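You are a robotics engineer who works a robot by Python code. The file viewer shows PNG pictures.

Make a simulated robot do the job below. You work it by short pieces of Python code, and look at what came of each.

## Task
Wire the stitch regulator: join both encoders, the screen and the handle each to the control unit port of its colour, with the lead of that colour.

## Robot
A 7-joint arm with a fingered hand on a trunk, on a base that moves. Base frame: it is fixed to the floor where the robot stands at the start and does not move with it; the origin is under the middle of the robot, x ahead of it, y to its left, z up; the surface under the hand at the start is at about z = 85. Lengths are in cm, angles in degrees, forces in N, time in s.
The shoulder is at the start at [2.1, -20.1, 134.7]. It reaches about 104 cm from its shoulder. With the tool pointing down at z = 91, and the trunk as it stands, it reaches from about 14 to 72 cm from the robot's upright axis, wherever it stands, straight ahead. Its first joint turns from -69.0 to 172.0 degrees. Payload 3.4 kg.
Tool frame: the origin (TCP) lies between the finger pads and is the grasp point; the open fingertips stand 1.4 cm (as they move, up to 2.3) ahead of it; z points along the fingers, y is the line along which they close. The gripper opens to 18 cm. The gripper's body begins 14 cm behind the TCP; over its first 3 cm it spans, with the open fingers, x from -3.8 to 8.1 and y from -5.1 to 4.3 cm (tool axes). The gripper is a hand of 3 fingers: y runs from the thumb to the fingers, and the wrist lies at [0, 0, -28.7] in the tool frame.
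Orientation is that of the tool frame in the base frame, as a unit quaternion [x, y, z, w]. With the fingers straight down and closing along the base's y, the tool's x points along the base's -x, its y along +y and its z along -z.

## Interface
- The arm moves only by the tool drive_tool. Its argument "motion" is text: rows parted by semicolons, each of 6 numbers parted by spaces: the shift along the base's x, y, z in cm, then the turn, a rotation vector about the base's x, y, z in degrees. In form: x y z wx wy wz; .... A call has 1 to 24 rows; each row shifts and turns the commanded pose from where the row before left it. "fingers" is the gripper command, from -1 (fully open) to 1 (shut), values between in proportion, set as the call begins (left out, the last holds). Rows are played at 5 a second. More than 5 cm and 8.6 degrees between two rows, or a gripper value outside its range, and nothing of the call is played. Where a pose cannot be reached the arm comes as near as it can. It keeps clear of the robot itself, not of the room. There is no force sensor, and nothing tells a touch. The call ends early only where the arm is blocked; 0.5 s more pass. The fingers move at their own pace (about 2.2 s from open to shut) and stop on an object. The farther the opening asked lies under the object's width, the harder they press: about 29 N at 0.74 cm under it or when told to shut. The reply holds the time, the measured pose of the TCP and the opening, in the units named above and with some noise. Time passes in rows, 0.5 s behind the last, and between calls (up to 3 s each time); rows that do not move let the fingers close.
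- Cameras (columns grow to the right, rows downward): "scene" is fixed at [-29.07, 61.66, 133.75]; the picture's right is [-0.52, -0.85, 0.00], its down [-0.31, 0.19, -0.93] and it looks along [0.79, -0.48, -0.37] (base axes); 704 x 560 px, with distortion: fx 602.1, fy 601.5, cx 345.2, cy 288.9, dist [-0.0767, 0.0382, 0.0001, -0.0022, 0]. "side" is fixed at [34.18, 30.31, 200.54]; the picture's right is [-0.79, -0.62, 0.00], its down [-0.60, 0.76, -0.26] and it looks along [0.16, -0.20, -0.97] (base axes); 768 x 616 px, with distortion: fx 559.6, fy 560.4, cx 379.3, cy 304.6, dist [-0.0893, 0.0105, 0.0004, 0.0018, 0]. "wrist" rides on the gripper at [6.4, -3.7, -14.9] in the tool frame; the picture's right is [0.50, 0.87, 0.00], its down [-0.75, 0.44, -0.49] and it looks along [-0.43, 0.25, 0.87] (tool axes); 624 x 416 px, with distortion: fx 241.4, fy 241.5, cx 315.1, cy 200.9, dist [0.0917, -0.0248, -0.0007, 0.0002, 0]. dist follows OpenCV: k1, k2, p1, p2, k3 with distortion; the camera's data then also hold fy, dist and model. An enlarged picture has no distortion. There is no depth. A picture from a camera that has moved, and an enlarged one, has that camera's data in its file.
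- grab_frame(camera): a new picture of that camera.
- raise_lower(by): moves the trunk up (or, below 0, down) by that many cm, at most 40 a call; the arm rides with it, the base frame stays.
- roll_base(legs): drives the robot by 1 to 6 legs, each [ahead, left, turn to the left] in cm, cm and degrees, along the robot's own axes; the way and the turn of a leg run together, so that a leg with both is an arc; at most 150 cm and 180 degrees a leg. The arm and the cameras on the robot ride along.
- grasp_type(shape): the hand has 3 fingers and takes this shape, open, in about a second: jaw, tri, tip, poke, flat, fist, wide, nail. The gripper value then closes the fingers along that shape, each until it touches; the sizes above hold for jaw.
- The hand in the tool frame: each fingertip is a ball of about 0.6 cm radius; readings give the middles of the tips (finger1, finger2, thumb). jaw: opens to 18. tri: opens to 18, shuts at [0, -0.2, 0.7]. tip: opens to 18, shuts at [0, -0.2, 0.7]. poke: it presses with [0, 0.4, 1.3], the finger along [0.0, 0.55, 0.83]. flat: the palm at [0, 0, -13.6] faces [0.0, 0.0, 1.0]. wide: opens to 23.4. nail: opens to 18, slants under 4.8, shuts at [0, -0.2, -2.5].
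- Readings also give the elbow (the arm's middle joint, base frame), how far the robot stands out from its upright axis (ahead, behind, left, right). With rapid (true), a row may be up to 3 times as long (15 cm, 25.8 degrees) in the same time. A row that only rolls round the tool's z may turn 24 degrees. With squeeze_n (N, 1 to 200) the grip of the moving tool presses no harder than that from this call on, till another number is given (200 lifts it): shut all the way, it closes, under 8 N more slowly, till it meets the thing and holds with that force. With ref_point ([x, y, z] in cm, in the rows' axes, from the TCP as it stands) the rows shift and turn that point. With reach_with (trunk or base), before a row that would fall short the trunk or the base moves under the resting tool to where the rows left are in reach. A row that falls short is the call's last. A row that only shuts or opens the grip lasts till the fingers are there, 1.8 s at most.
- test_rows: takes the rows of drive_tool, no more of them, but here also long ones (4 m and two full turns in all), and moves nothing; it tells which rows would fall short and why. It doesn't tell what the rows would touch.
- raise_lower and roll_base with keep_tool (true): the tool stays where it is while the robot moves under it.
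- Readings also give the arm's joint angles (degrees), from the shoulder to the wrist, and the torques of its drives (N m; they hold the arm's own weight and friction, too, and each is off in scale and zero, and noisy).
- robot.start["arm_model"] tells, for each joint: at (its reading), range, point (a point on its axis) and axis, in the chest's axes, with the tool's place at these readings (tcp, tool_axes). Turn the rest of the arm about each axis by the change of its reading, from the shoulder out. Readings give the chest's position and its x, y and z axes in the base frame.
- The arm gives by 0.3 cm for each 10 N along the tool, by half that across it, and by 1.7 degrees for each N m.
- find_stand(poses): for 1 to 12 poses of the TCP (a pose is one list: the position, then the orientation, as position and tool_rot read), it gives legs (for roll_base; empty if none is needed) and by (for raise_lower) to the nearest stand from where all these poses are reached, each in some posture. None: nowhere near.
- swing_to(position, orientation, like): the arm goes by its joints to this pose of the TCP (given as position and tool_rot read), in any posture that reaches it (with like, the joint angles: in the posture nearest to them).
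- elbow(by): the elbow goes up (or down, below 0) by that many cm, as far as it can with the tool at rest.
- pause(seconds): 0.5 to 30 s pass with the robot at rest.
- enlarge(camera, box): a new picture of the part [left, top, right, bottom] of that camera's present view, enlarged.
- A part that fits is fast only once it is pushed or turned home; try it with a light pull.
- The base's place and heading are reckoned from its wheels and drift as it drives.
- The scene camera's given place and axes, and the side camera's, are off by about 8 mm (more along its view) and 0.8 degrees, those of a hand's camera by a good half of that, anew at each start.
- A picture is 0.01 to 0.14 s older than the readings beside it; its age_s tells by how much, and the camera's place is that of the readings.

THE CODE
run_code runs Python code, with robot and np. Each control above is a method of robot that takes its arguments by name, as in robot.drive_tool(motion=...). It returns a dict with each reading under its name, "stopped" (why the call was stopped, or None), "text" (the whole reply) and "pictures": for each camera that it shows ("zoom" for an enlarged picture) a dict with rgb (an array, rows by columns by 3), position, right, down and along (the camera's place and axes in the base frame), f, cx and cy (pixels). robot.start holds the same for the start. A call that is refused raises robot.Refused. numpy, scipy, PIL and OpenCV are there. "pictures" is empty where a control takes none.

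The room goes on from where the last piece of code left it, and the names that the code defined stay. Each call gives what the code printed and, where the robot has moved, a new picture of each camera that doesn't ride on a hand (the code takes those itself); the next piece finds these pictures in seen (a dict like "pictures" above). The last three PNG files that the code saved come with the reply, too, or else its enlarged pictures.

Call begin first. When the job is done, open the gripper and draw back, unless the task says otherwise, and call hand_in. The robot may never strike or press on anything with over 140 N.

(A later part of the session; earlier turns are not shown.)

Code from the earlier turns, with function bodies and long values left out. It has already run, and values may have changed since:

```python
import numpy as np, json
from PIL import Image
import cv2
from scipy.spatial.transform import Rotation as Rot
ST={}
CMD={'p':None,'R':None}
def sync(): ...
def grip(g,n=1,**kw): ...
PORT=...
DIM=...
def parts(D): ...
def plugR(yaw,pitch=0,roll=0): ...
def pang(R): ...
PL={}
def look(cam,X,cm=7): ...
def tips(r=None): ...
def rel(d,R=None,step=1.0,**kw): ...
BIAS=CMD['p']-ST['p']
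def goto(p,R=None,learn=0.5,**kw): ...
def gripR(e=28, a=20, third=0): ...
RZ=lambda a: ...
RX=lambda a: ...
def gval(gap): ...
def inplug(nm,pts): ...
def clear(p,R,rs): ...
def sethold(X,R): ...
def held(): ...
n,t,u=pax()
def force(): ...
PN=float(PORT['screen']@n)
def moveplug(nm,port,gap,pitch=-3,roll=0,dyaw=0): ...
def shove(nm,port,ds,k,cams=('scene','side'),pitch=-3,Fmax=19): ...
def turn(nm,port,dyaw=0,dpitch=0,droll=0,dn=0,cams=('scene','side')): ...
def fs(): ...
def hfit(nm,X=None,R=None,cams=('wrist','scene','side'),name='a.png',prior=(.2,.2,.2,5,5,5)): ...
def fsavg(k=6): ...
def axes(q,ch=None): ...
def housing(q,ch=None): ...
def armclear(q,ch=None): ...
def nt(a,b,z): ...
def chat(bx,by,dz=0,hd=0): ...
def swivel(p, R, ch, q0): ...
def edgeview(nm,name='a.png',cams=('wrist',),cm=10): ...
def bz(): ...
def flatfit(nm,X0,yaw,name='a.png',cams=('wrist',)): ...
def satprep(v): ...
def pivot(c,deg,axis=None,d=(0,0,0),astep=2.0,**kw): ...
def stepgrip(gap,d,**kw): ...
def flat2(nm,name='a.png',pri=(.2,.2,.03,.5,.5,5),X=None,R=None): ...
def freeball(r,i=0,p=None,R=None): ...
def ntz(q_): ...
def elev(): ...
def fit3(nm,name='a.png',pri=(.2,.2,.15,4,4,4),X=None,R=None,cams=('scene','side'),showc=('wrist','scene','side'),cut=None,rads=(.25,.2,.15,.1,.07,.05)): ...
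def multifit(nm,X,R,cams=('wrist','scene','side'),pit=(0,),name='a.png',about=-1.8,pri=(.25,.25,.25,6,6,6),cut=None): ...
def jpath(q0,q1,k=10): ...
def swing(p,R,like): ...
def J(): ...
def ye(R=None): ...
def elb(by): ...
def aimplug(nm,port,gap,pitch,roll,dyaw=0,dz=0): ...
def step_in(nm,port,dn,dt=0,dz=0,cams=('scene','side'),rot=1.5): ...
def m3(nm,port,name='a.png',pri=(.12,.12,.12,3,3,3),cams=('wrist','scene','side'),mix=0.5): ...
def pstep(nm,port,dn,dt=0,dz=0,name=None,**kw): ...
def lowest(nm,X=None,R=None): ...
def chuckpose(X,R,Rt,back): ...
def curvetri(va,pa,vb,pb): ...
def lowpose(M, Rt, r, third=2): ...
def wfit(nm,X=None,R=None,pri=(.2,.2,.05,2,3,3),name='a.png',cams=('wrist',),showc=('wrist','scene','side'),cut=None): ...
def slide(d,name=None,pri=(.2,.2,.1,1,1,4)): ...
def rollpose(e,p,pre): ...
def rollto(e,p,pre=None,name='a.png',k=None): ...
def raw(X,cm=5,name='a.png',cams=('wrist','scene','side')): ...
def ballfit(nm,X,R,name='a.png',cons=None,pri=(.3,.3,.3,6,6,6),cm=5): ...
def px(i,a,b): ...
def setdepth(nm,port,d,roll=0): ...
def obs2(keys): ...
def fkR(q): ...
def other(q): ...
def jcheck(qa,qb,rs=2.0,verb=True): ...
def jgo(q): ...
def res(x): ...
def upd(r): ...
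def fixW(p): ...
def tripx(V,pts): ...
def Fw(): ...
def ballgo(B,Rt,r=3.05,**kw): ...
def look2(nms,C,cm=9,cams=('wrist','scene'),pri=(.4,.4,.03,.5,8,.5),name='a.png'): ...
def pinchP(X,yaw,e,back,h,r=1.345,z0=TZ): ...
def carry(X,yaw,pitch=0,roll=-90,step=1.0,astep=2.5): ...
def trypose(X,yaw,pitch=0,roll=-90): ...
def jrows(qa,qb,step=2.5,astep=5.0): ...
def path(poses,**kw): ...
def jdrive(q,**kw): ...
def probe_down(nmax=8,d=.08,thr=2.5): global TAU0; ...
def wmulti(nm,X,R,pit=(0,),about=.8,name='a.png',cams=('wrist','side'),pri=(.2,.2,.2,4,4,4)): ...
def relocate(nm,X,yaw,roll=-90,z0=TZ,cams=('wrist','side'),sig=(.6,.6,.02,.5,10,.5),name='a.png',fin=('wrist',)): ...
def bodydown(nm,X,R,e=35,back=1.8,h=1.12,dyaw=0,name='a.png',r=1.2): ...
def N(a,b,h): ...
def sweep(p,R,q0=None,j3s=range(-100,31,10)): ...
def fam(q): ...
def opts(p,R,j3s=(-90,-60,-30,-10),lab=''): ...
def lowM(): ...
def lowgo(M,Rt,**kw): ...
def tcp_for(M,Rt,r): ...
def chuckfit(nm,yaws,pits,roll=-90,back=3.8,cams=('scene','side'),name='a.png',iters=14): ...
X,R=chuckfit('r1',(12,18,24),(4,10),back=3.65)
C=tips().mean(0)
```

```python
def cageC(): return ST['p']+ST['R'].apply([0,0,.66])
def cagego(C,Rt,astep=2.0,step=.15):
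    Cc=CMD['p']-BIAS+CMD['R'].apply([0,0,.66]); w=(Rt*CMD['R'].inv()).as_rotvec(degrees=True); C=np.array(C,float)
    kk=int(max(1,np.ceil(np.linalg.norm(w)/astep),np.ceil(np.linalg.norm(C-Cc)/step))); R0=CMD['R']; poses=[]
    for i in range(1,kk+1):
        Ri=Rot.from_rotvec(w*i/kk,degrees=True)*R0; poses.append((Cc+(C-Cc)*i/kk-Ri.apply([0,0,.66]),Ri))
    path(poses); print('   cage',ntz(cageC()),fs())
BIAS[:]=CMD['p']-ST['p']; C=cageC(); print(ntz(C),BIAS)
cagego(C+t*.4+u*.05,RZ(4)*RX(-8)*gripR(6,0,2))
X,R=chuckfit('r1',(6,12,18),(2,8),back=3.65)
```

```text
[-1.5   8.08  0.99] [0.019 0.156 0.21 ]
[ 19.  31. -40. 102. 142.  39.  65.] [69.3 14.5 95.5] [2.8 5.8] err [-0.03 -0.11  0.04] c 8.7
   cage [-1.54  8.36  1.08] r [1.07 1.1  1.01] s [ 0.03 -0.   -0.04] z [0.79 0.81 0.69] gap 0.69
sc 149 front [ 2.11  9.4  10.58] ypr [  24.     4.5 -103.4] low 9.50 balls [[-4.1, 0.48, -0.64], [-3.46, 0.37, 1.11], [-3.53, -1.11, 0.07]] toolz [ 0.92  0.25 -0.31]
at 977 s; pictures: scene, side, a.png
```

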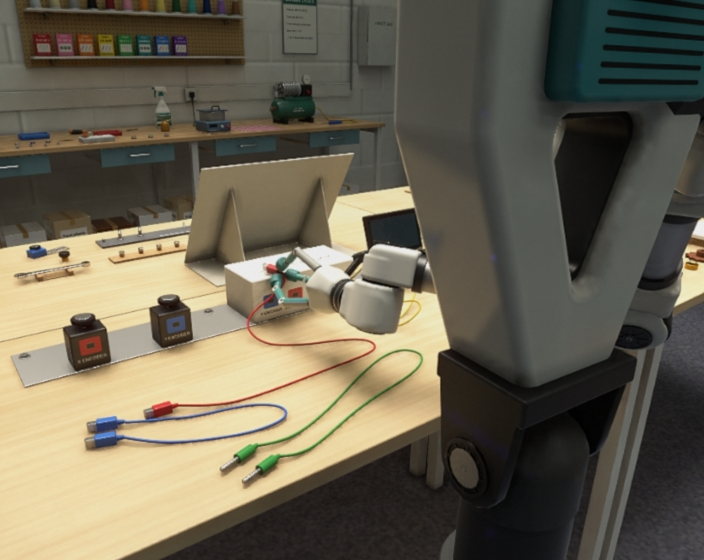

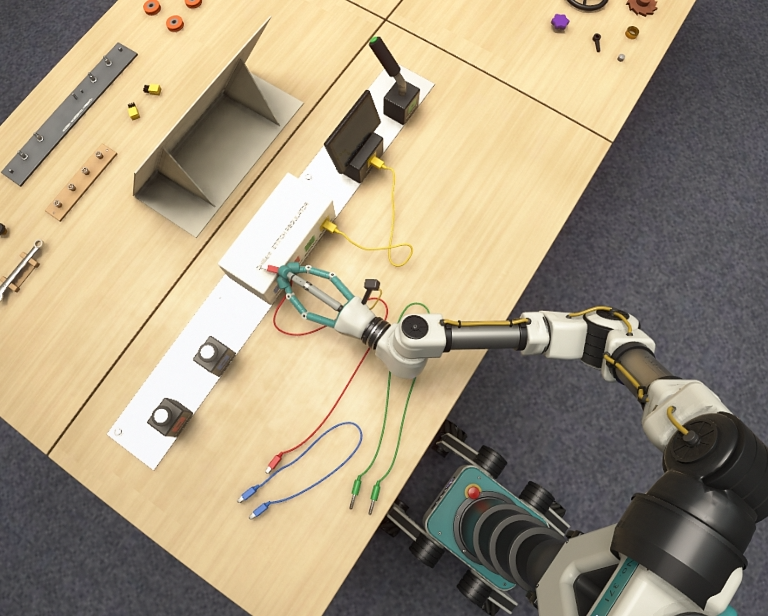

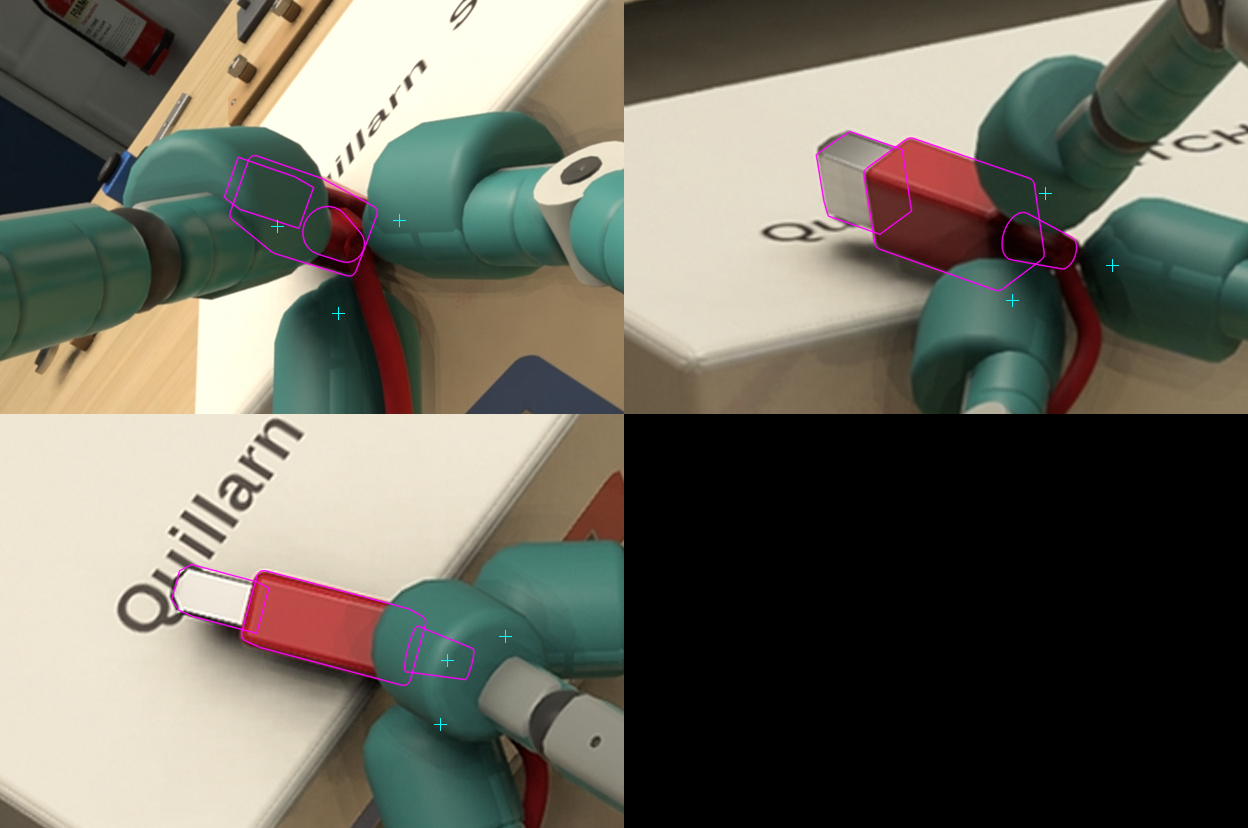

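```python
C=cageC()
cagego(C-n*.1,RZ(16)*RX(-14)*gripR(2,0,2))
X,R=chuckfit('r1',(20,27,34),(2,8),roll=-103,back=3.65)
w=look('wrist',cageC(),9); Image.fromarray(cv2.resize(w['rgb'],None,fx=2,fy=2,interpolation=cv2.INTER_CUBIC)).save('b.png')
```

```text
[ 18.  36. -39. 100. 135.  22.  70.] [69.4 14.2 95.3] [15.3  1.9] err [ 0.16 -0.14 -0.18] c 7.4
   cage [-1.49  8.21  0.9 ] r [1.07 1.1  1.01] s [ 0.03 -0.   -0.04] z [0.79 0.81 0.69] gap 0.66
sc 145 front [ 1.79  9.95 10.59] ypr [  35.1    3.  -100.4] low 9.60 balls [[-3.98, 0.66, -0.75], [-3.38, 0.81, 1.01], [-3.52, -0.82, 0.24]] toolz [ 0.94  0.14 -0.32]
at 979 s; pictures: scene, side, a.png, b.png
```

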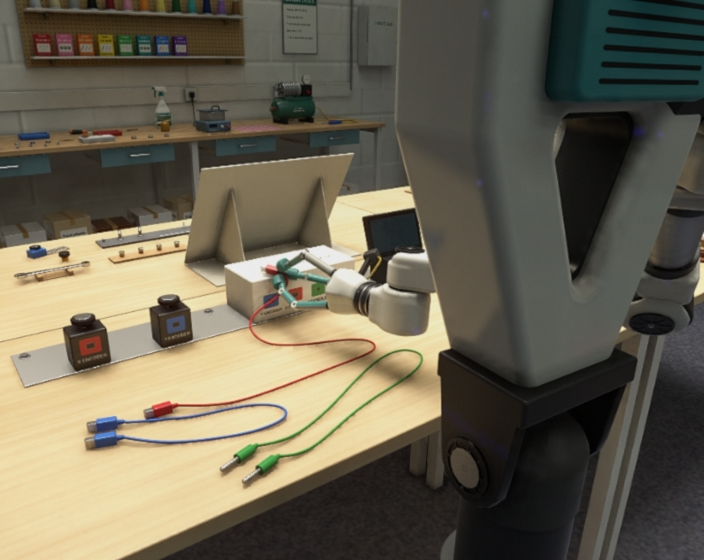

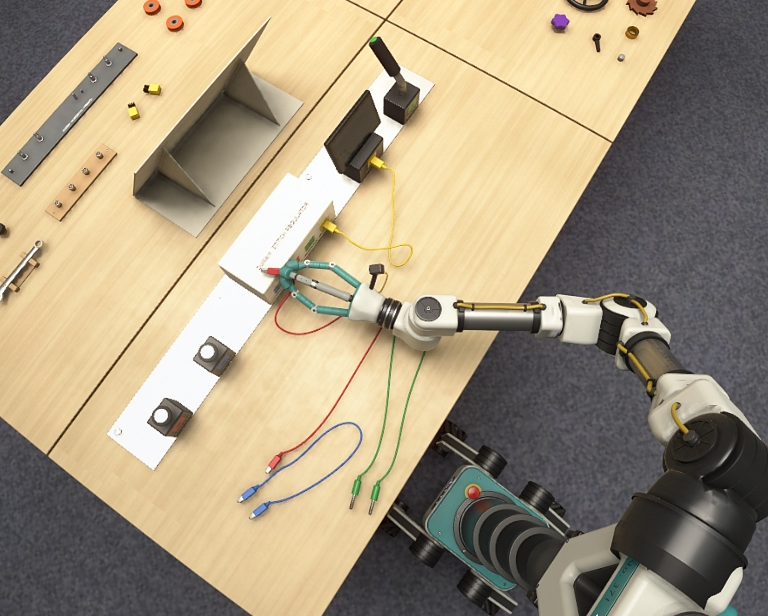

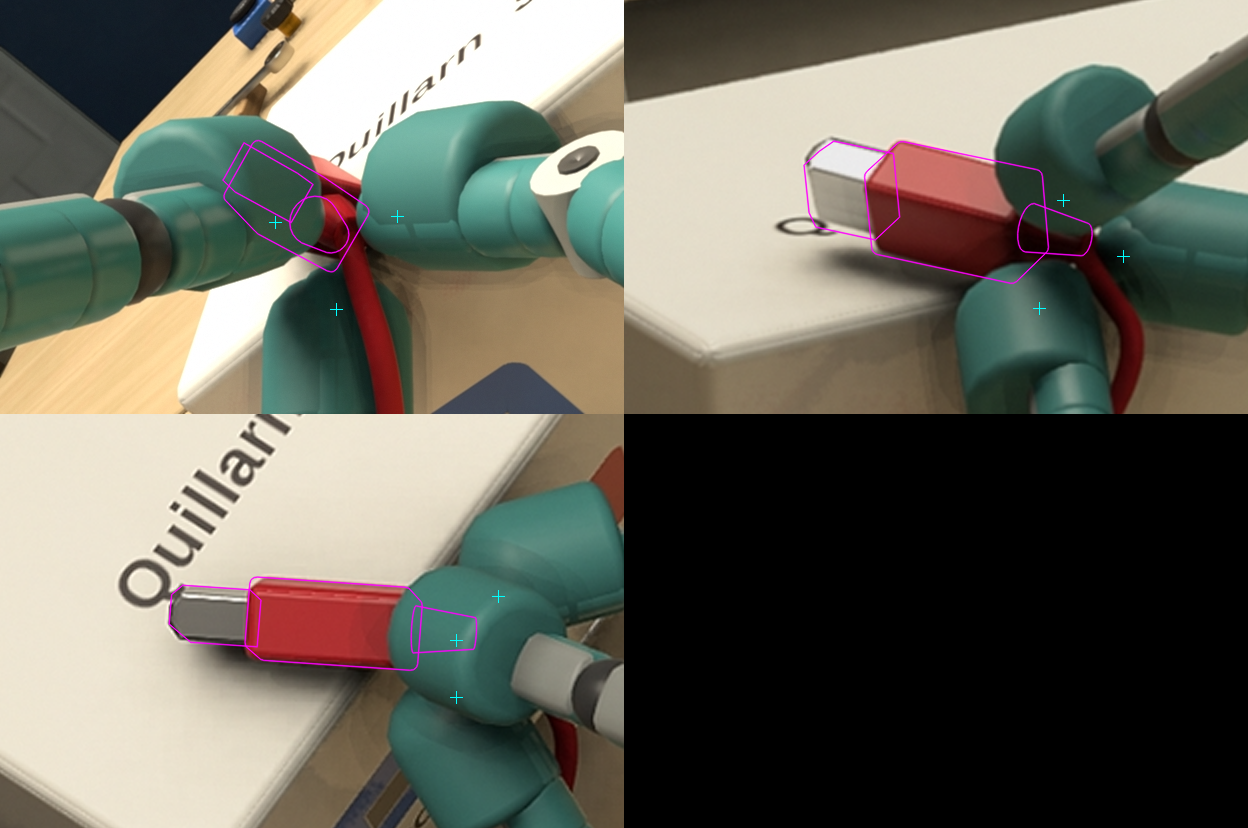

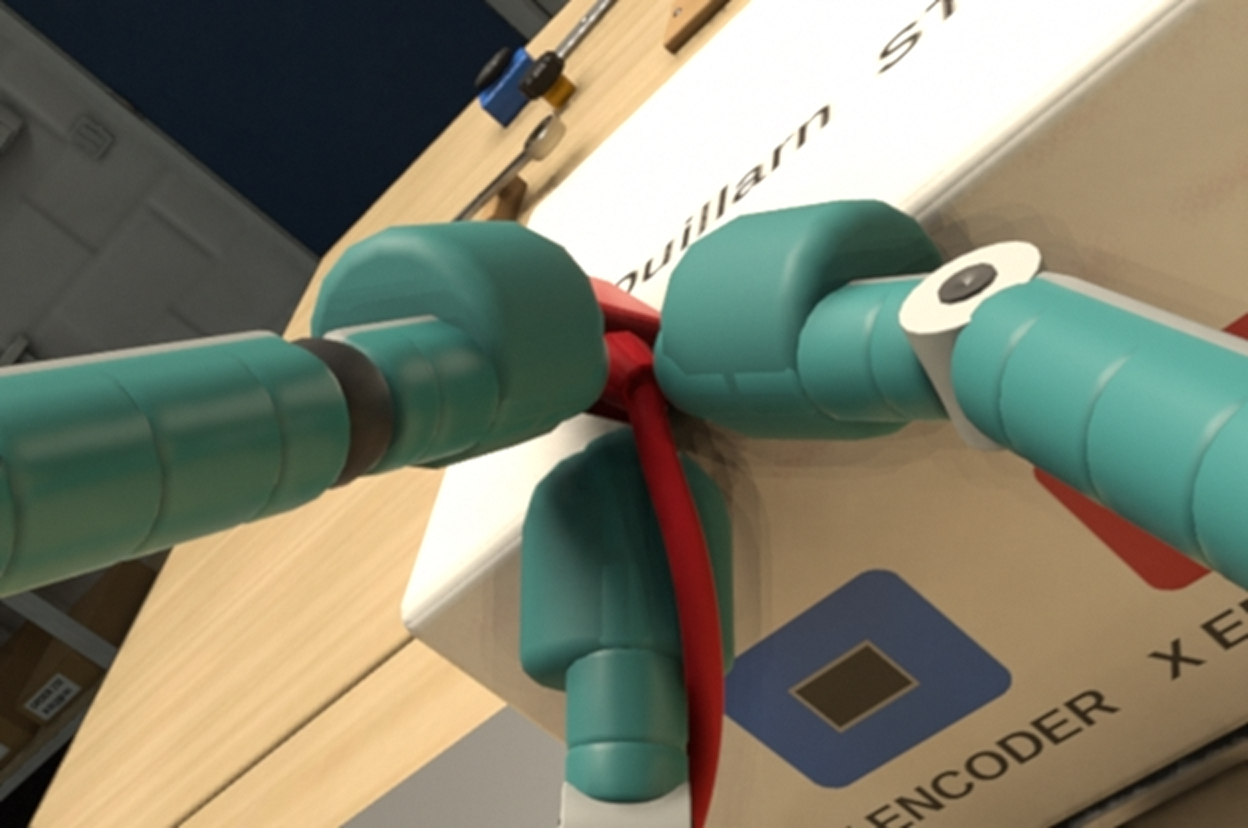

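```python
grip(1.0,6,squeeze_n=4); print(fs())
X,R=chuckfit('r1',(30,38,46),(-4,4),roll=-100,back=3.65); sethold(X,R); print(ye())
```

```text
gap 0.01 tips [[0.9, 0.27, 0.82], [-0.44, 0.27, 0.83], [0.0, -0.46, 0.76]] pos [np.float64(69.40730188292567), np.float64(14.214973731497913), np.float64(95.28218419034485)]
r [0.91 0.52 0.46] s [-0.22 -0.01  0.  ] z [0.82 0.83 0.76] gap 0.01
sc 171 front [ 1.54 10.42 10.35] ypr [  49.6   -1.  -107.2] low 9.45 balls [[-4.09, 0.34, -0.21], [-3.36, 0.31, 0.91], [-3.55, -0.41, 0.49]] toolz [ 0.83  0.18 -0.53]
[15.4  1.9]
at 981 s; pictures: scene, side, a.png
```

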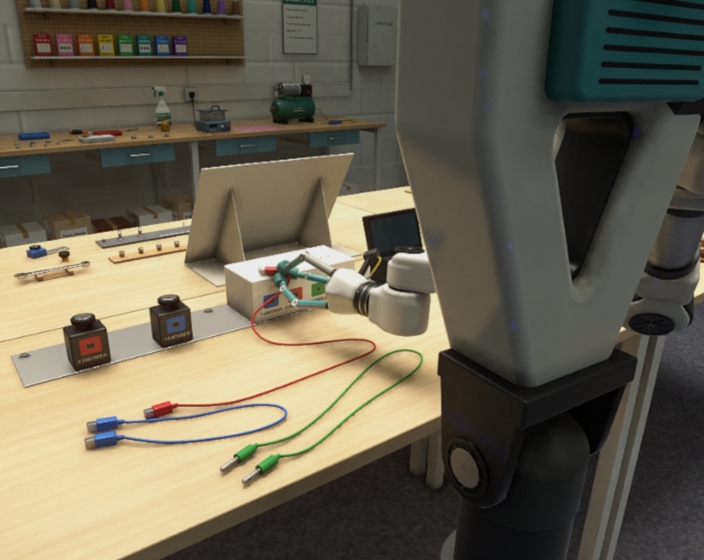

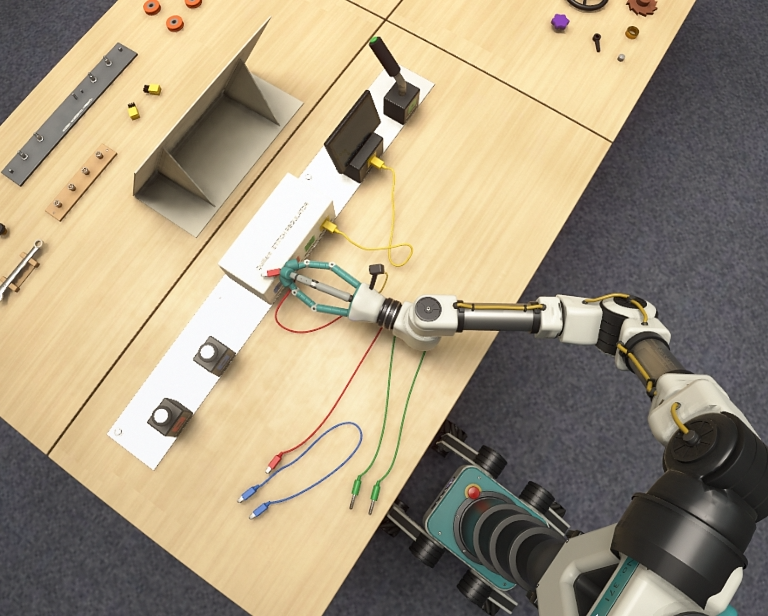

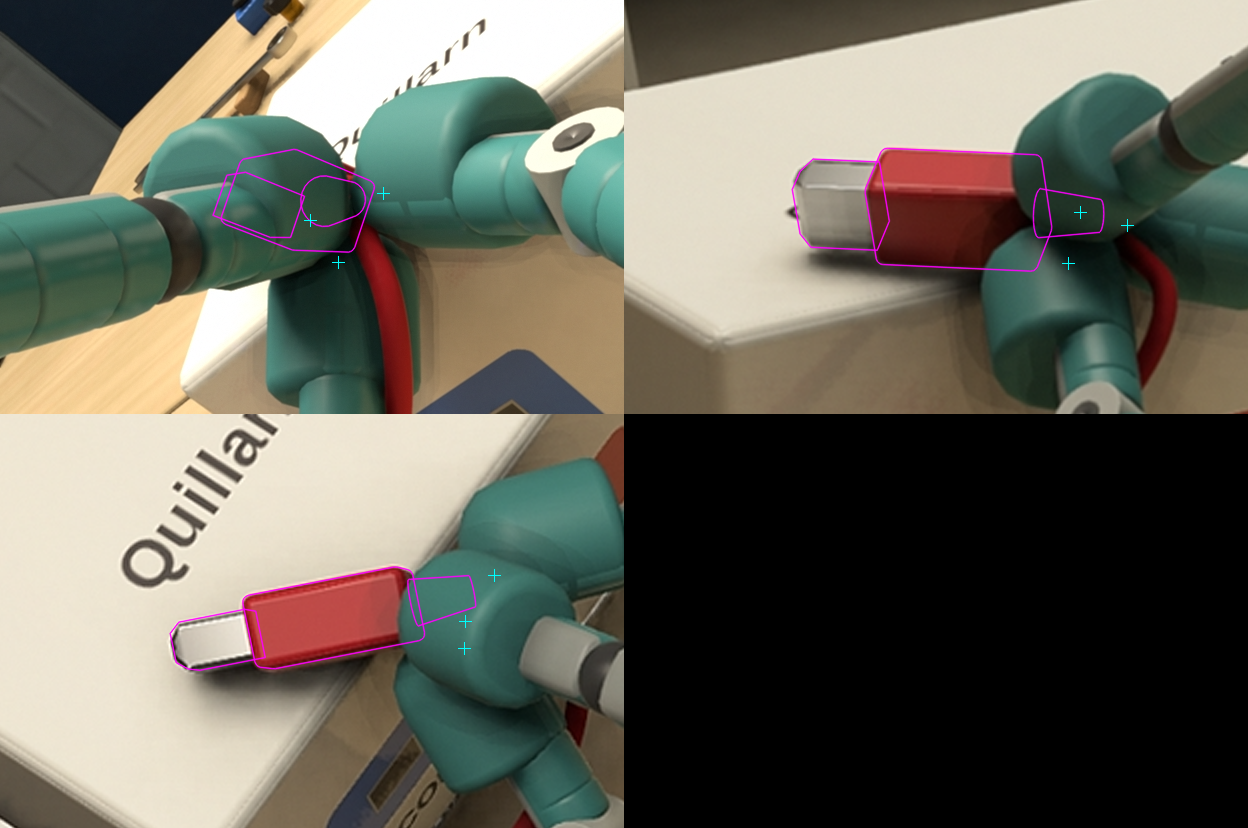

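```python
yw,pt,rl=pang(R)
carry(X+u*.6,yw,pt,rl,step=.3)
carry(N(-4.5,8,10.9),30,0,rl,step=.6)
X,R=held(); X,R=wmulti('r1',X,R,cams=('scene','side'),name=None); sethold(X,R); rl=pang(R)[2]
trypose(N(-2.4,7.6,7.7),10,0,rl)
carry(N(-3.5,7.6,8.2),16,0,rl,step=.6); carry(N(-2.4,7.6,7.7),10,0,rl,step=.4); print(ye())
X,R=held(); X,R=wmulti('r1',X,R,cams=('scene','side'),pri=(.15,.15,.1,2,2,2))
```

```text
[ 19.  37. -40. 100. 136.  22.  70.] r [0.91 0.52 0.46] s [-0.22 -0.01  0.  ] z [0.82 0.83 0.76] gap 0.01 c 7.8
[  7.  28. -36. 111. 126.  47.  65.] r [0.91 0.52 0.46] s [-0.22 -0.01  0.  ] z [0.82 0.83 0.76] gap 0.01 c 6.9
front [-4.36  7.94 10.6 ] ypr [  30.3   -3.3 -109.2] low 9.70 balls [[-4.1, 0.31, -0.04], [-3.34, 0.2, 1.05], [-3.58, -0.49, 0.62]] toolz [ 0.82  0.16 -0.55]
every row is in reach
fingertips at the last pose, as now bent (base frame): [[65.0, 12.5, 92.4], [65.5, 13.7, 92.2], [65.3, 13.5, 93.0]]
[ 11.   8. -37.  92. 104.  62.  73.] err 0.00 marg 31 elbow [ 9.  5. 98.] wrist [39. 26. 92.] cam [48.8 15.3 97. ]
[  8.  13. -37.  99. 108.  57.  71.] r [0.91 0.52 0.46] s [-0.22 -0.01  0.  ] z [0.82 0.83 0.76] gap 0.01 c 3.2
[ 11.   8. -37.  92. 104.  62.  73.] r [0.91 0.52 0.46] s [-0.22 -0.01  0.  ] z [0.82 0.83 0.76] gap 0.01 c 2.8
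[-25.   -1.5]
front [-2.28  7.64  7.73] ypr [  10.5    0.1 -106.5] low 6.83 balls [[-4.24, 0.34, -0.04], [-3.47, 0.29, 1.05], [-3.71, -0.43, 0.65]] toolz [ 0.81  0.14 -0.56]
at 988 s; pictures: scene, side, a.png
```

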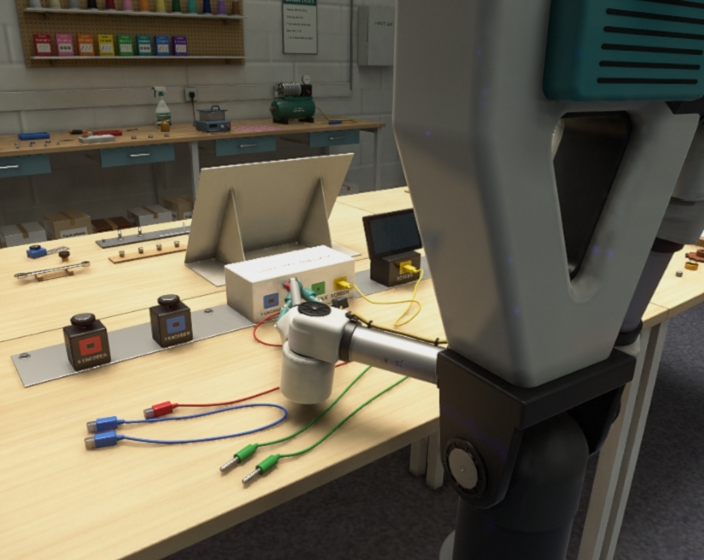

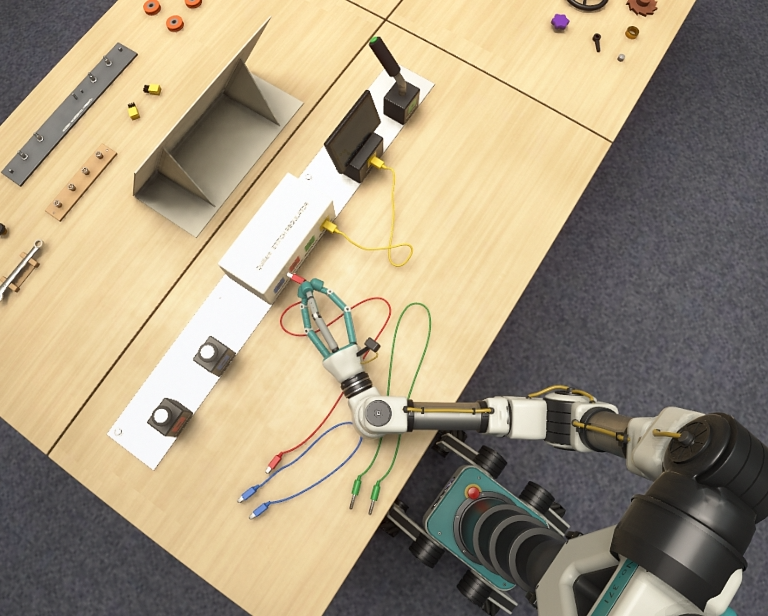

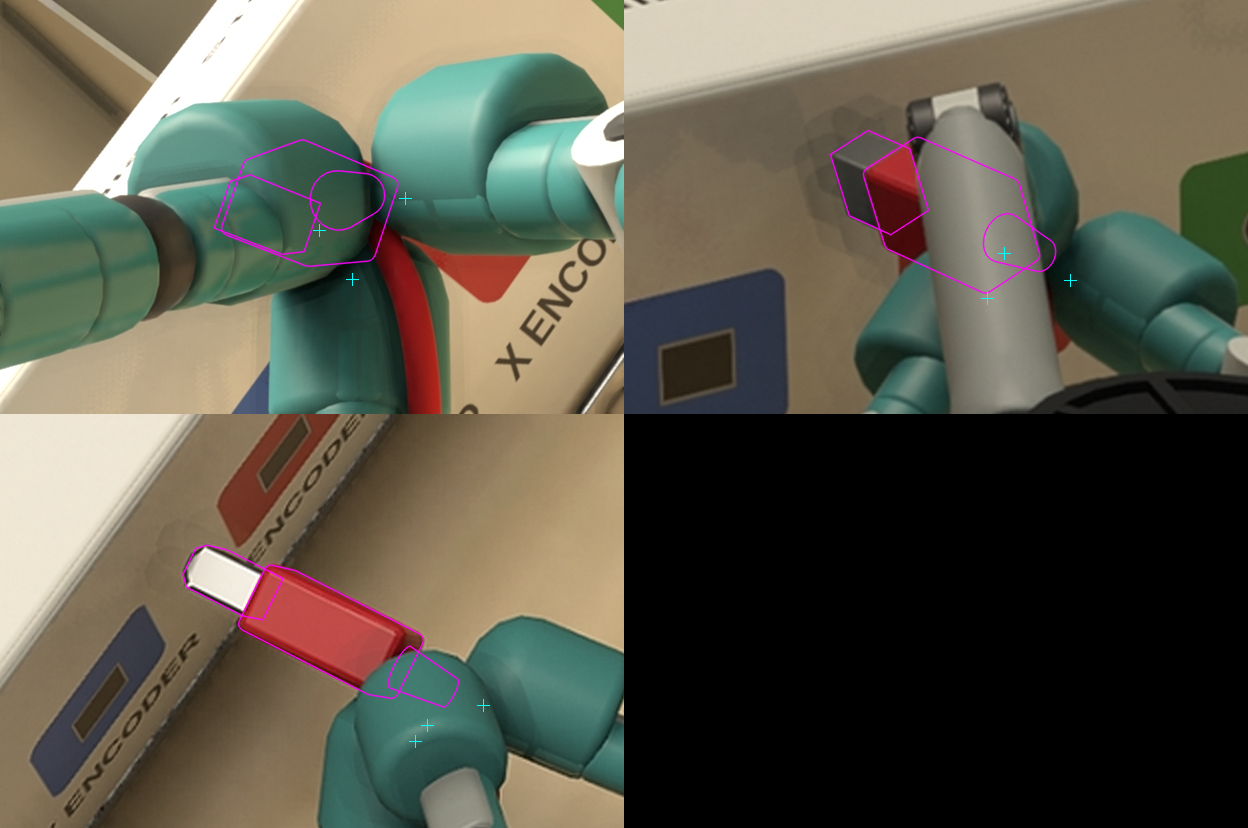

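```python
sethold(X,R)
def nosegap(nm):
    X,R=PL[nm]; return PN-((X+R.apply(np.vstack(parts(DIM[nm[0]]))))@n).max()
print(nosegap('r1'))
rel(n*(nosegap('r1')-.3),step=.15); TAU0=np.array(ST['r']['joint torques'])
for i in range(4):
    rel(n*.12,step=.06); X,R=held(); X,R=wmulti('r1',X,R,cams=('scene','side'),pri=(.15,.15,.1,2,2,2),name='a.png' if i==3 else None); print('  gap %.2f'%nosegap('r1'),force(),fs(),ntz(ST['p']))
```

```text
0.9333760337062813
front [-1.46  7.53  7.63] ypr [  10.2   -1.1 -106.8] low 6.74 balls [[-4.21, 0.34, -0.13], [-3.43, 0.27, 0.96], [-3.68, -0.44, 0.56]] toolz [ 0.82  0.13 -0.56]
  gap 0.12 [-0.5 -0.1  1.1] r [0.91 0.52 0.46] s [-0.22 -0.01  0.  ] z [0.82 0.83 0.76] gap 0.01 [-5.88  8.15 -1.81]
front [-1.44  7.55  7.64] ypr [  10.2   -1.3 -106.6] low 6.74 balls [[-4.21, 0.35, -0.12], [-3.43, 0.29, 0.97], [-3.69, -0.42, 0.56]] toolz [ 0.82  0.12 -0.57]
  gap 0.10 [-1.5 -0.4  0.9] r [0.91 0.52 0.46] s [-0.22 -0.01  0.  ] z [0.82 0.83 0.76] gap 0.01 [-5.87  8.17 -1.81]
front [-1.37  7.56  7.54] ypr [  10.6   -1.5 -106.7] low 6.64 balls [[-4.16, 0.22, -0.1], [-3.38, 0.15, 0.99], [-3.64, -0.56, 0.58]] toolz [ 0.81  0.12 -0.57]
  gap 0.03 [-1.2  0.2  1.1] r [0.91 0.52 0.46] s [-0.22 -0.01  0.  ] z [0.82 0.83 0.76] gap 0.01 [-5.74  8.22 -1.77]
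front [-1.34  7.54  7.54] ypr [  11.4   -1.5 -106.1] low 6.65 balls [[-4.03, 0.35, 0.07], [-3.23, 0.29, 1.14], [-3.5, -0.42, 0.75]] toolz [ 0.8   0.12 -0.58]
  gap -0.00 [ 1.4 -0.1  1. ] r [0.91 0.52 0.46] s [-0.22 -0.01  0.  ] z [0.82 0.83 0.76] gap 0.01 [-5.6   8.28 -1.94]
at 992 s; pictures: scene, side, a.png
```

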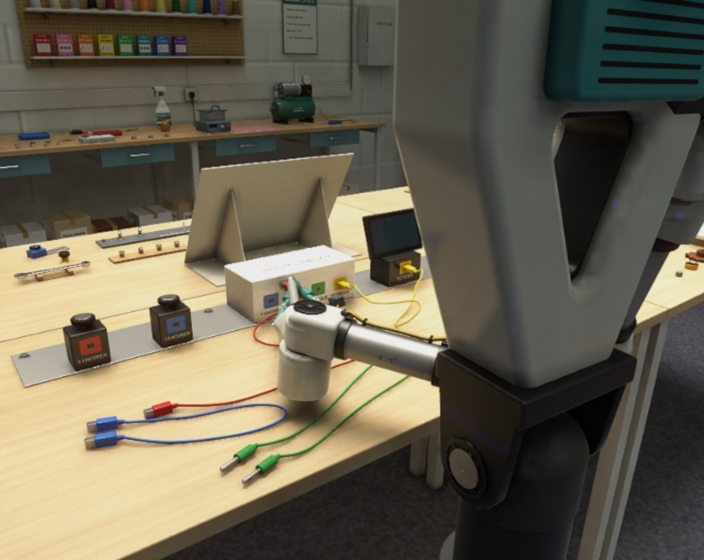

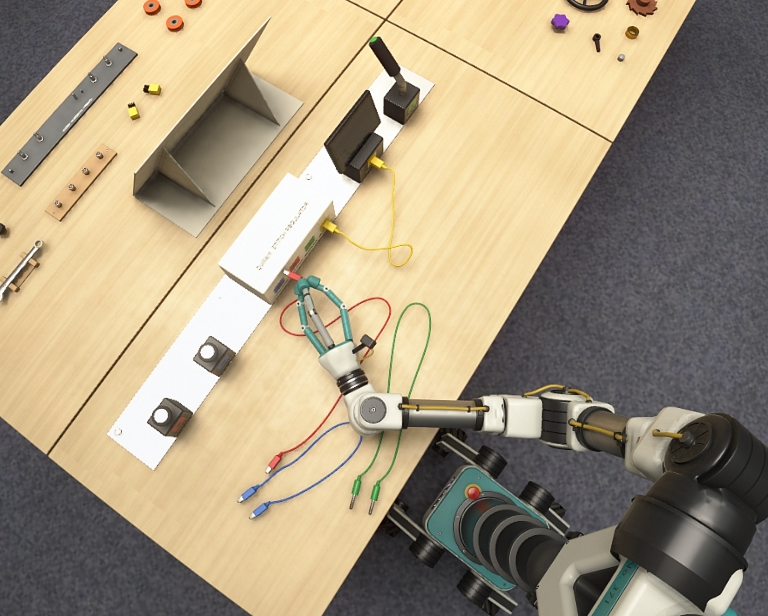

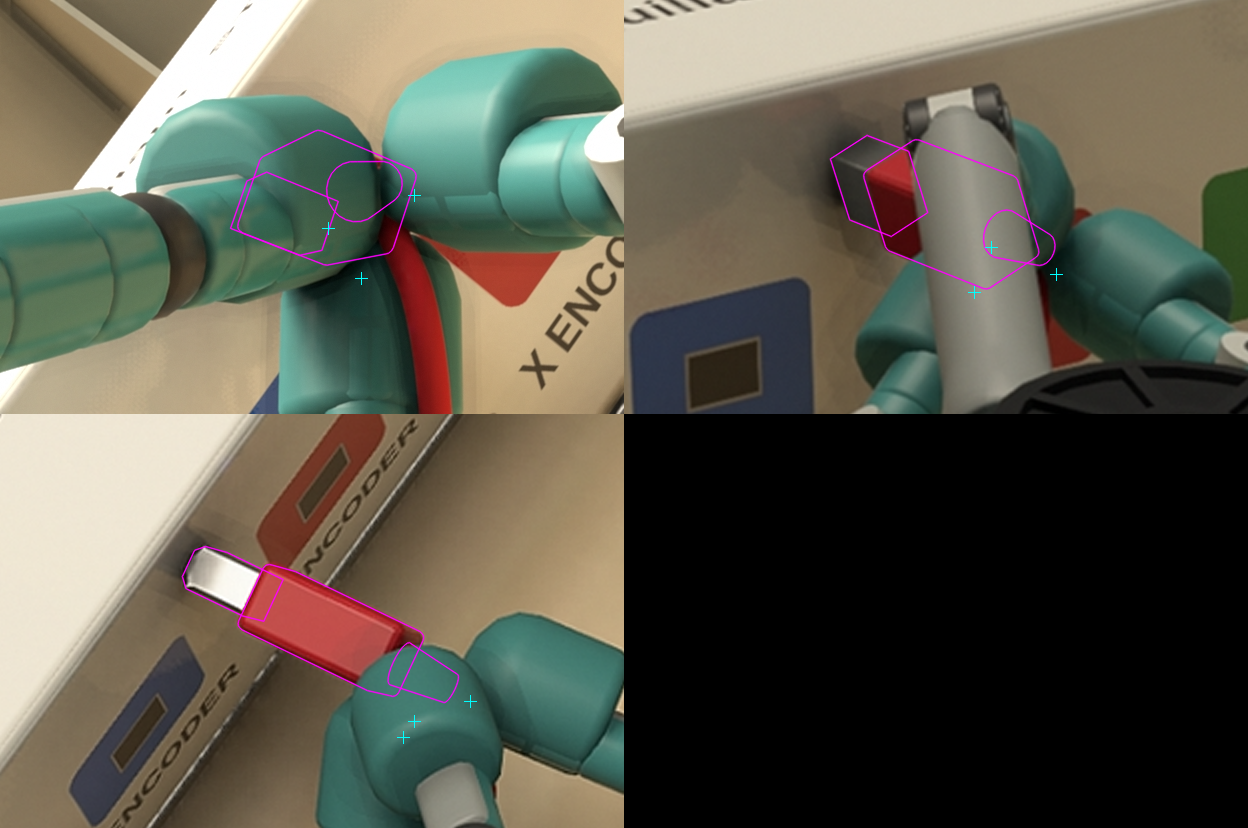

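```python
stepgrip(0.65,n*.28-t*.12)
X,R=wmulti('r1',X,R,cams=('scene','side'),pit=(0,-8,8),about=1.3,pri=(.2,.2,.2,4,4,4)); print('gap %.2f'%nosegap('r1'))
```

```text
r [1.   0.72 1.04] s [ 0.08 -0.02 -0.03] z [0.78 0.62 0.78] gap 0.81 [ 2.9 -0.5  1. ]
    balls n,t,z [[-5.27, 7.0, -2.29], [-4.68, 8.33, -2.4], [-4.72, 8.02, -0.89]]
   0 [   9.6    0.2 -112.8] 116
   -8 [   9.3   -1.8 -112.9] 121
   8 [   9.9    0.7 -112.9] 115
front [-1.33  7.62  7.47] ypr [   9.3   -1.8 -112.9] low 6.55 balls [[-3.97, 0.66, -0.07], [-3.28, 0.24, 1.14], [-3.39, -1.03, 0.27]] toolz [ 0.82  0.17 -0.54]
gap -0.01
at 994 s; pictures: scene, side, a.png
```

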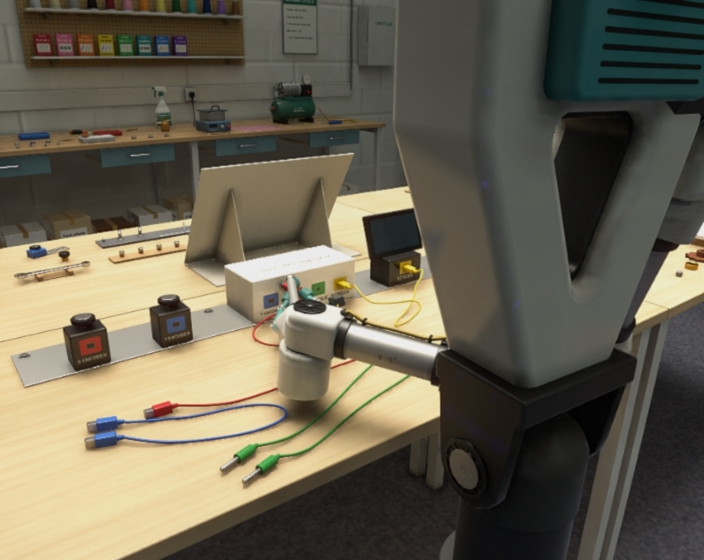

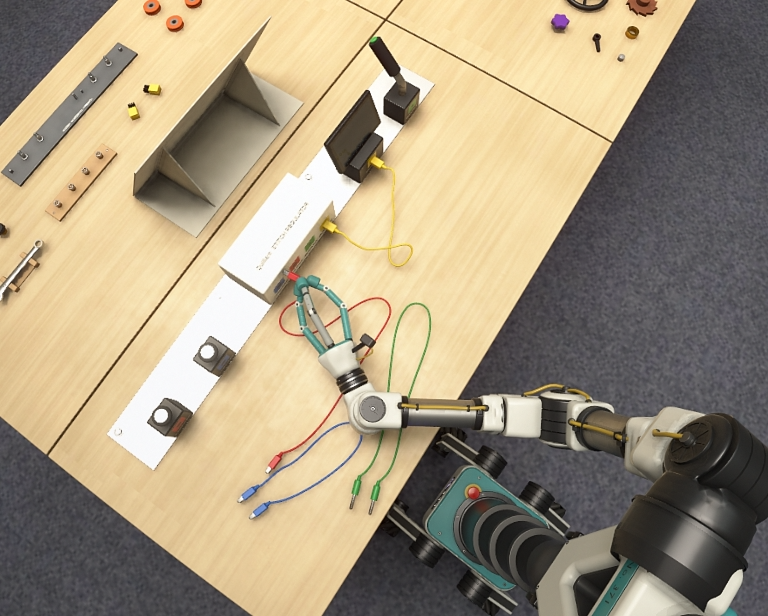

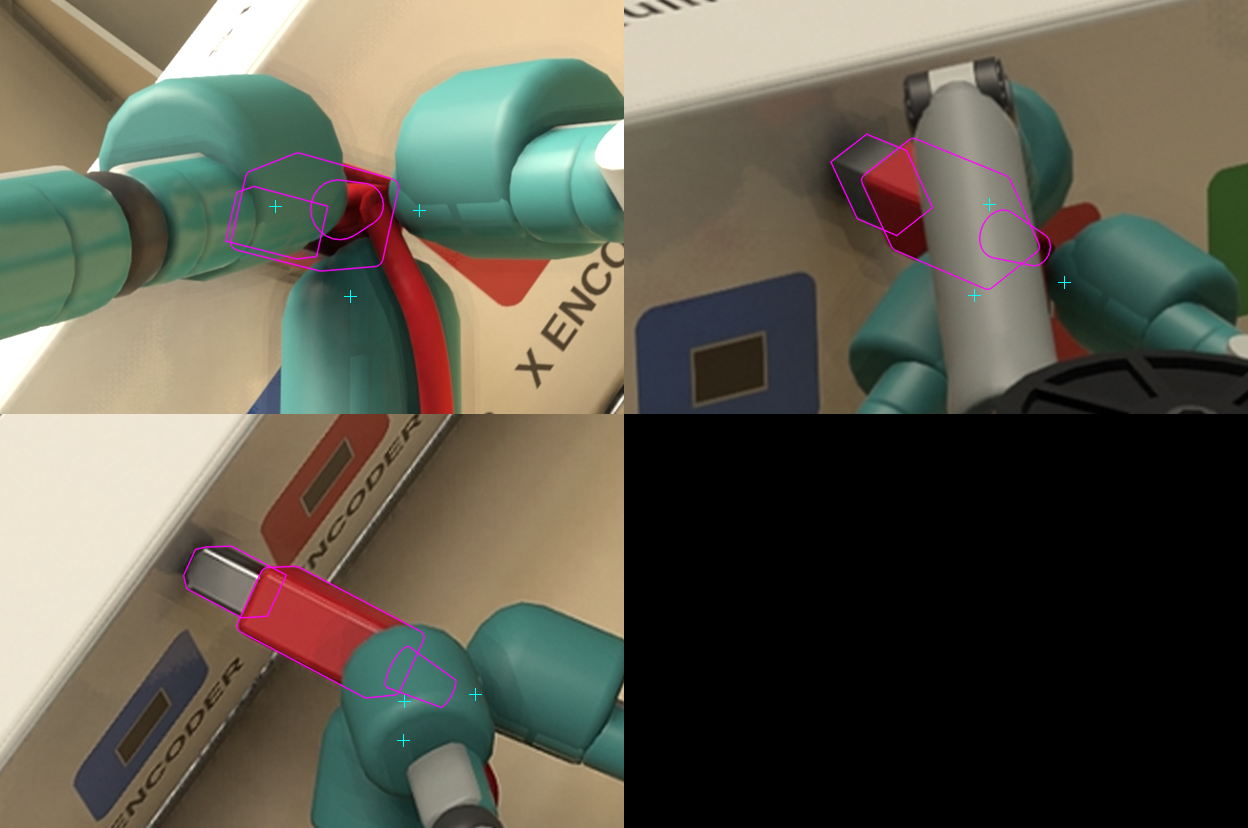

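```python
BIAS[:]=CMD['p']-ST['p']; C0=cageC(); X,R=PL['r1']; NOSE=X+R.apply([1.32,0,0]); print('cage in plug',inplug('r1',[C0]).round(2),ye())
def handroll(Rt=None):
    Rt=ST['R'] if Rt is None else Rt; y_,e_=ye(Rt); return np.round((( RZ(y_)*gripR(e_,0,2)).inv()*Rt).as_rotvec(degrees=True)[2],1)
def HR(yaw,e,rho): return RZ(yaw)*gripR(e,0,2)*RZ(rho)
rho=handroll(); print('rho',rho)
def wpos(py,pp,back,lat): 
    Rp=plugR(py,pp,0); return NOSE+Rp.apply([-1.32-back,lat,0])
W0=wpos(9.3,-1.8,3.55,.3)
def wallstep(hy,e,py,pp,back,lat,name='a.png',nm='r1'):
    cagego(C0+wpos(py,pp,back,lat)-W0,HR(hy,e,rho),astep=2.0,step=.08)
    X,R=PL[nm]; X,R=wmulti(nm,X,R,cams=('scene','side'),pri=(.15,.15,.15,4,4,4),name=name); print('   nose gap %.2f'%nosegap(nm),force())
wallstep(-17,0,8,-1.8,3.48,.24,None)
wallstep(-9,2,6.5,-1.8,3.41,.16)
```

```text
cage in plug [[-3.56 -0.03  0.54]] [-25.1  -1.4]
rho -11.4
[ 10.  13. -36.  96. 111.  54.  71.] [66.1 14.  92.4] [-17.3   0.2] err [ 0.03 -0.01 -0.04] c 3.4
   cage [-4.83  7.9  -1.95] r [0.89 0.87 0.97] s [ 0.06 -0.01 -0.03] z [0.76 0.73 0.63] gap 0.60
front [-1.31  7.7   7.47] ypr [   5.3   -1.7 -114.6] low 6.54 balls [[-3.72, 0.77, -0.29], [-3.18, 0.4, 1.05], [-3.48, -0.83, 0.08]] toolz [ 0.92  0.14 -0.36]
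   nose gap -0.02 [ 0.2 -3.9  2.6]
[ 10.  20. -36. 100. 120.  48.  69.] [66.3 13.8 92.4] [-9.   1.9] err [ 0.16 -0.16 -0.04] c 4.1
   cage [-4.63  7.79 -1.94] r [1.06 0.96 0.97] s [ 0.01 -0.06 -0.03] z [0.71 0.76 0.63] gap 0.68
front [-1.37  7.62  7.78] ypr [  -2.    12.2 -123.7] low 6.30 balls [[-3.43, 0.72, -1.0], [-3.26, 0.1, 0.59], [-3.05, -0.99, -0.68]] toolz [0.96 0.27 0.03]
   nose gap -0.01 [-10.7  -6.    3.2]
at 997 s; pictures: scene, side, a.png
```

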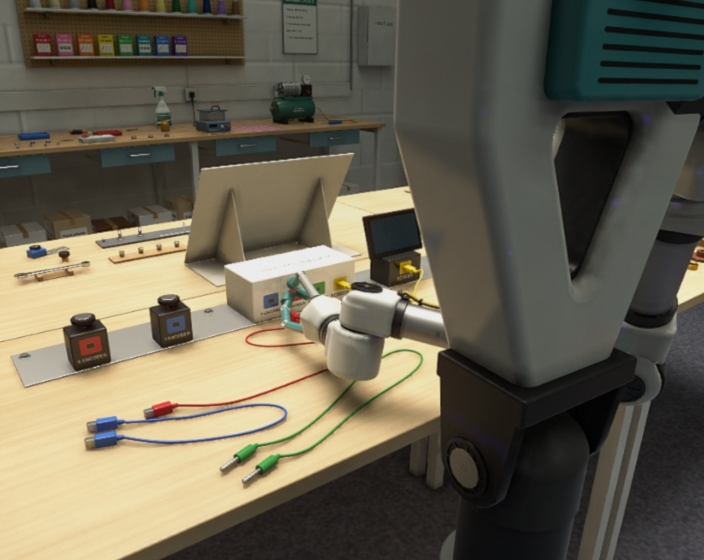

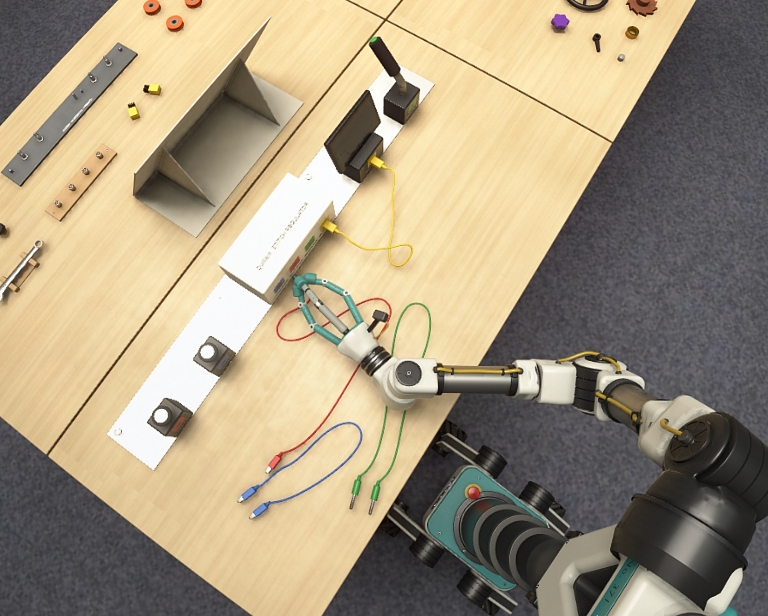

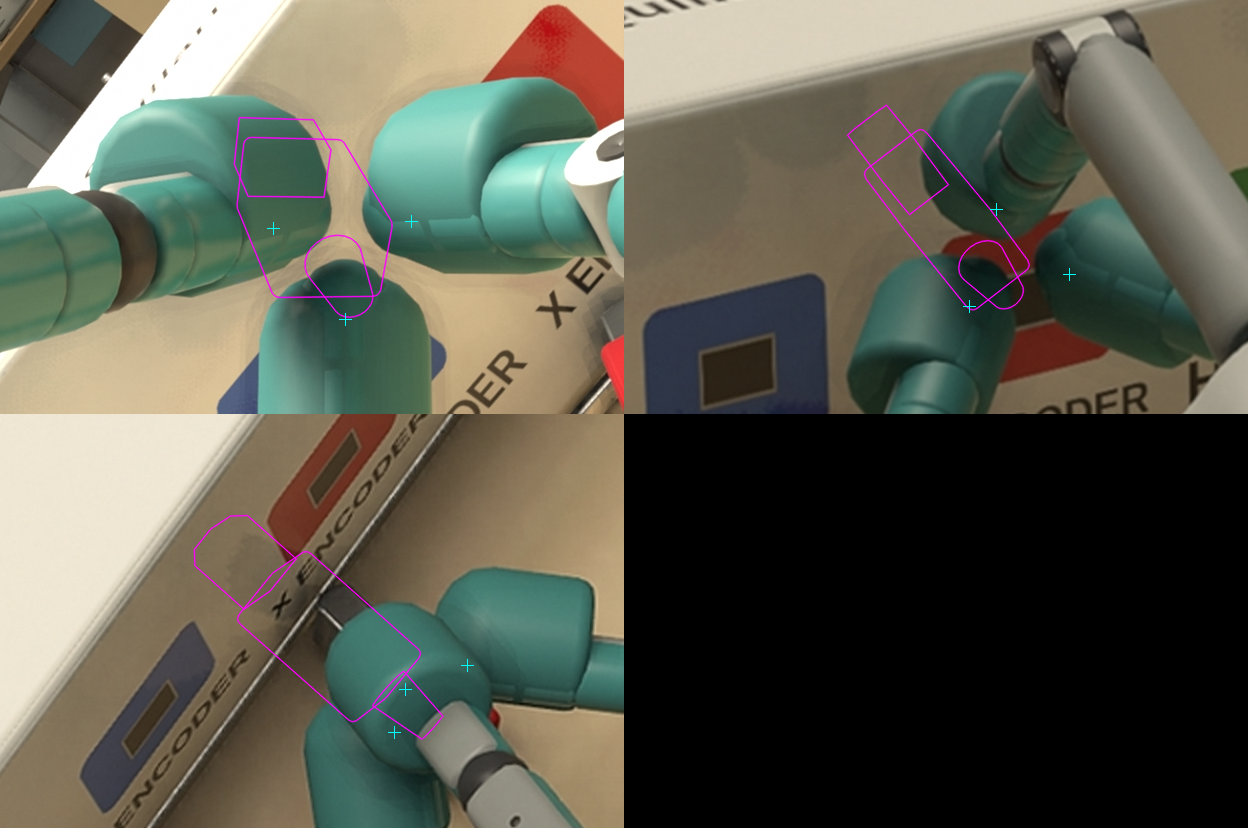

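```python
grip(gval(2.3),2,squeeze_n=10)
sync(); BIAS[:]=0
goto(ST['p']+u*1.5-n*2,HR(-9,14,-6),step=.8,astep=3)
goto(N(-6,7,6),HR(-9,30,0),step=.8,astep=3); print(J().round(),armclear(J()))
raw(N(-3,6.5,.7),9)
```

```text
gap 2.32 tips [[1.5, 0.9, 0.71], [-1.45, 0.93, 0.76], [0.02, -1.83, 0.69]] pos [np.float64(66.38730188292567), np.float64(13.884973731497913), np.float64(92.47218419034485)]
Traceback (most recent call last):
  File "code283", line 4, in <module>
    goto(N(-6,7,6),HR(-9,30,0),step=.8,astep=3); print(J().round(),armclear(J()))
    ~~~~^^^^^^^^^^^^^^^^^^^^^^^^^^^^^^^^^^^^^^^
  File "code25", line 15, in goto
    kw.setdefault('quiet',True); r=go(np.array(p,float)+BIAS,R,**kw); e=CMD['p']-ST['p']-BIAS
                                   ~~^^^^^^^^^^^^^^^^^^^^^^^^^^^^^^^
  File "code51", line 8, in go
    if 'every row is in reach' not in t: raise Short(t[:400])
                                         ^^^^^^^^^^^^^^^^^^^^
Short: would fall short: row 6 (row 6: joint 5 at its end (1 is at the shoulder); short by 0.5 cm and 3.0 degrees; another posture of the arm reaches the last pose; with reach_with the robot looks for a place from which the rows are in reach)
fingertips at the last pose, as now bent (base frame): [[65.3, 10.9, 89.9], [65.9, 13.9, 89.8], [66.9, 12.2, 92.2]]
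at 999 s; pictures: scene, side
```

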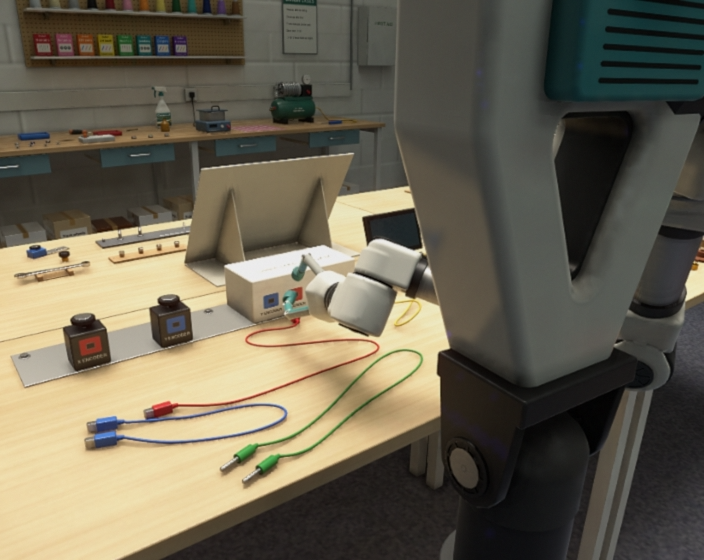

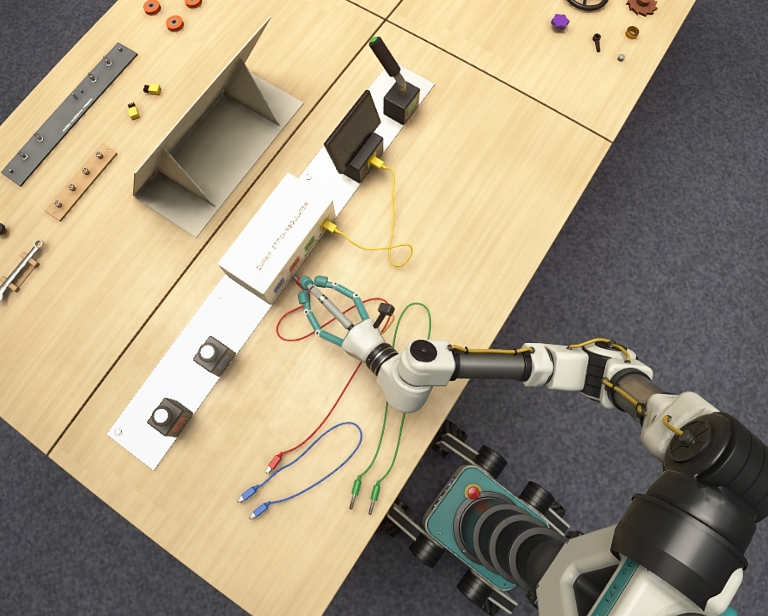

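```python
goto(N(-10,6,7.5),HR(-12,20,0),step=.8,astep=3); print(J().round(),armclear(J()))
raw(N(-3,5.5,.7),9)
```

```text
[  8.  24. -29. 114. 152.  61.  56.] 11.940164607157527
at 1001 s; pictures: scene, side, a.png
```

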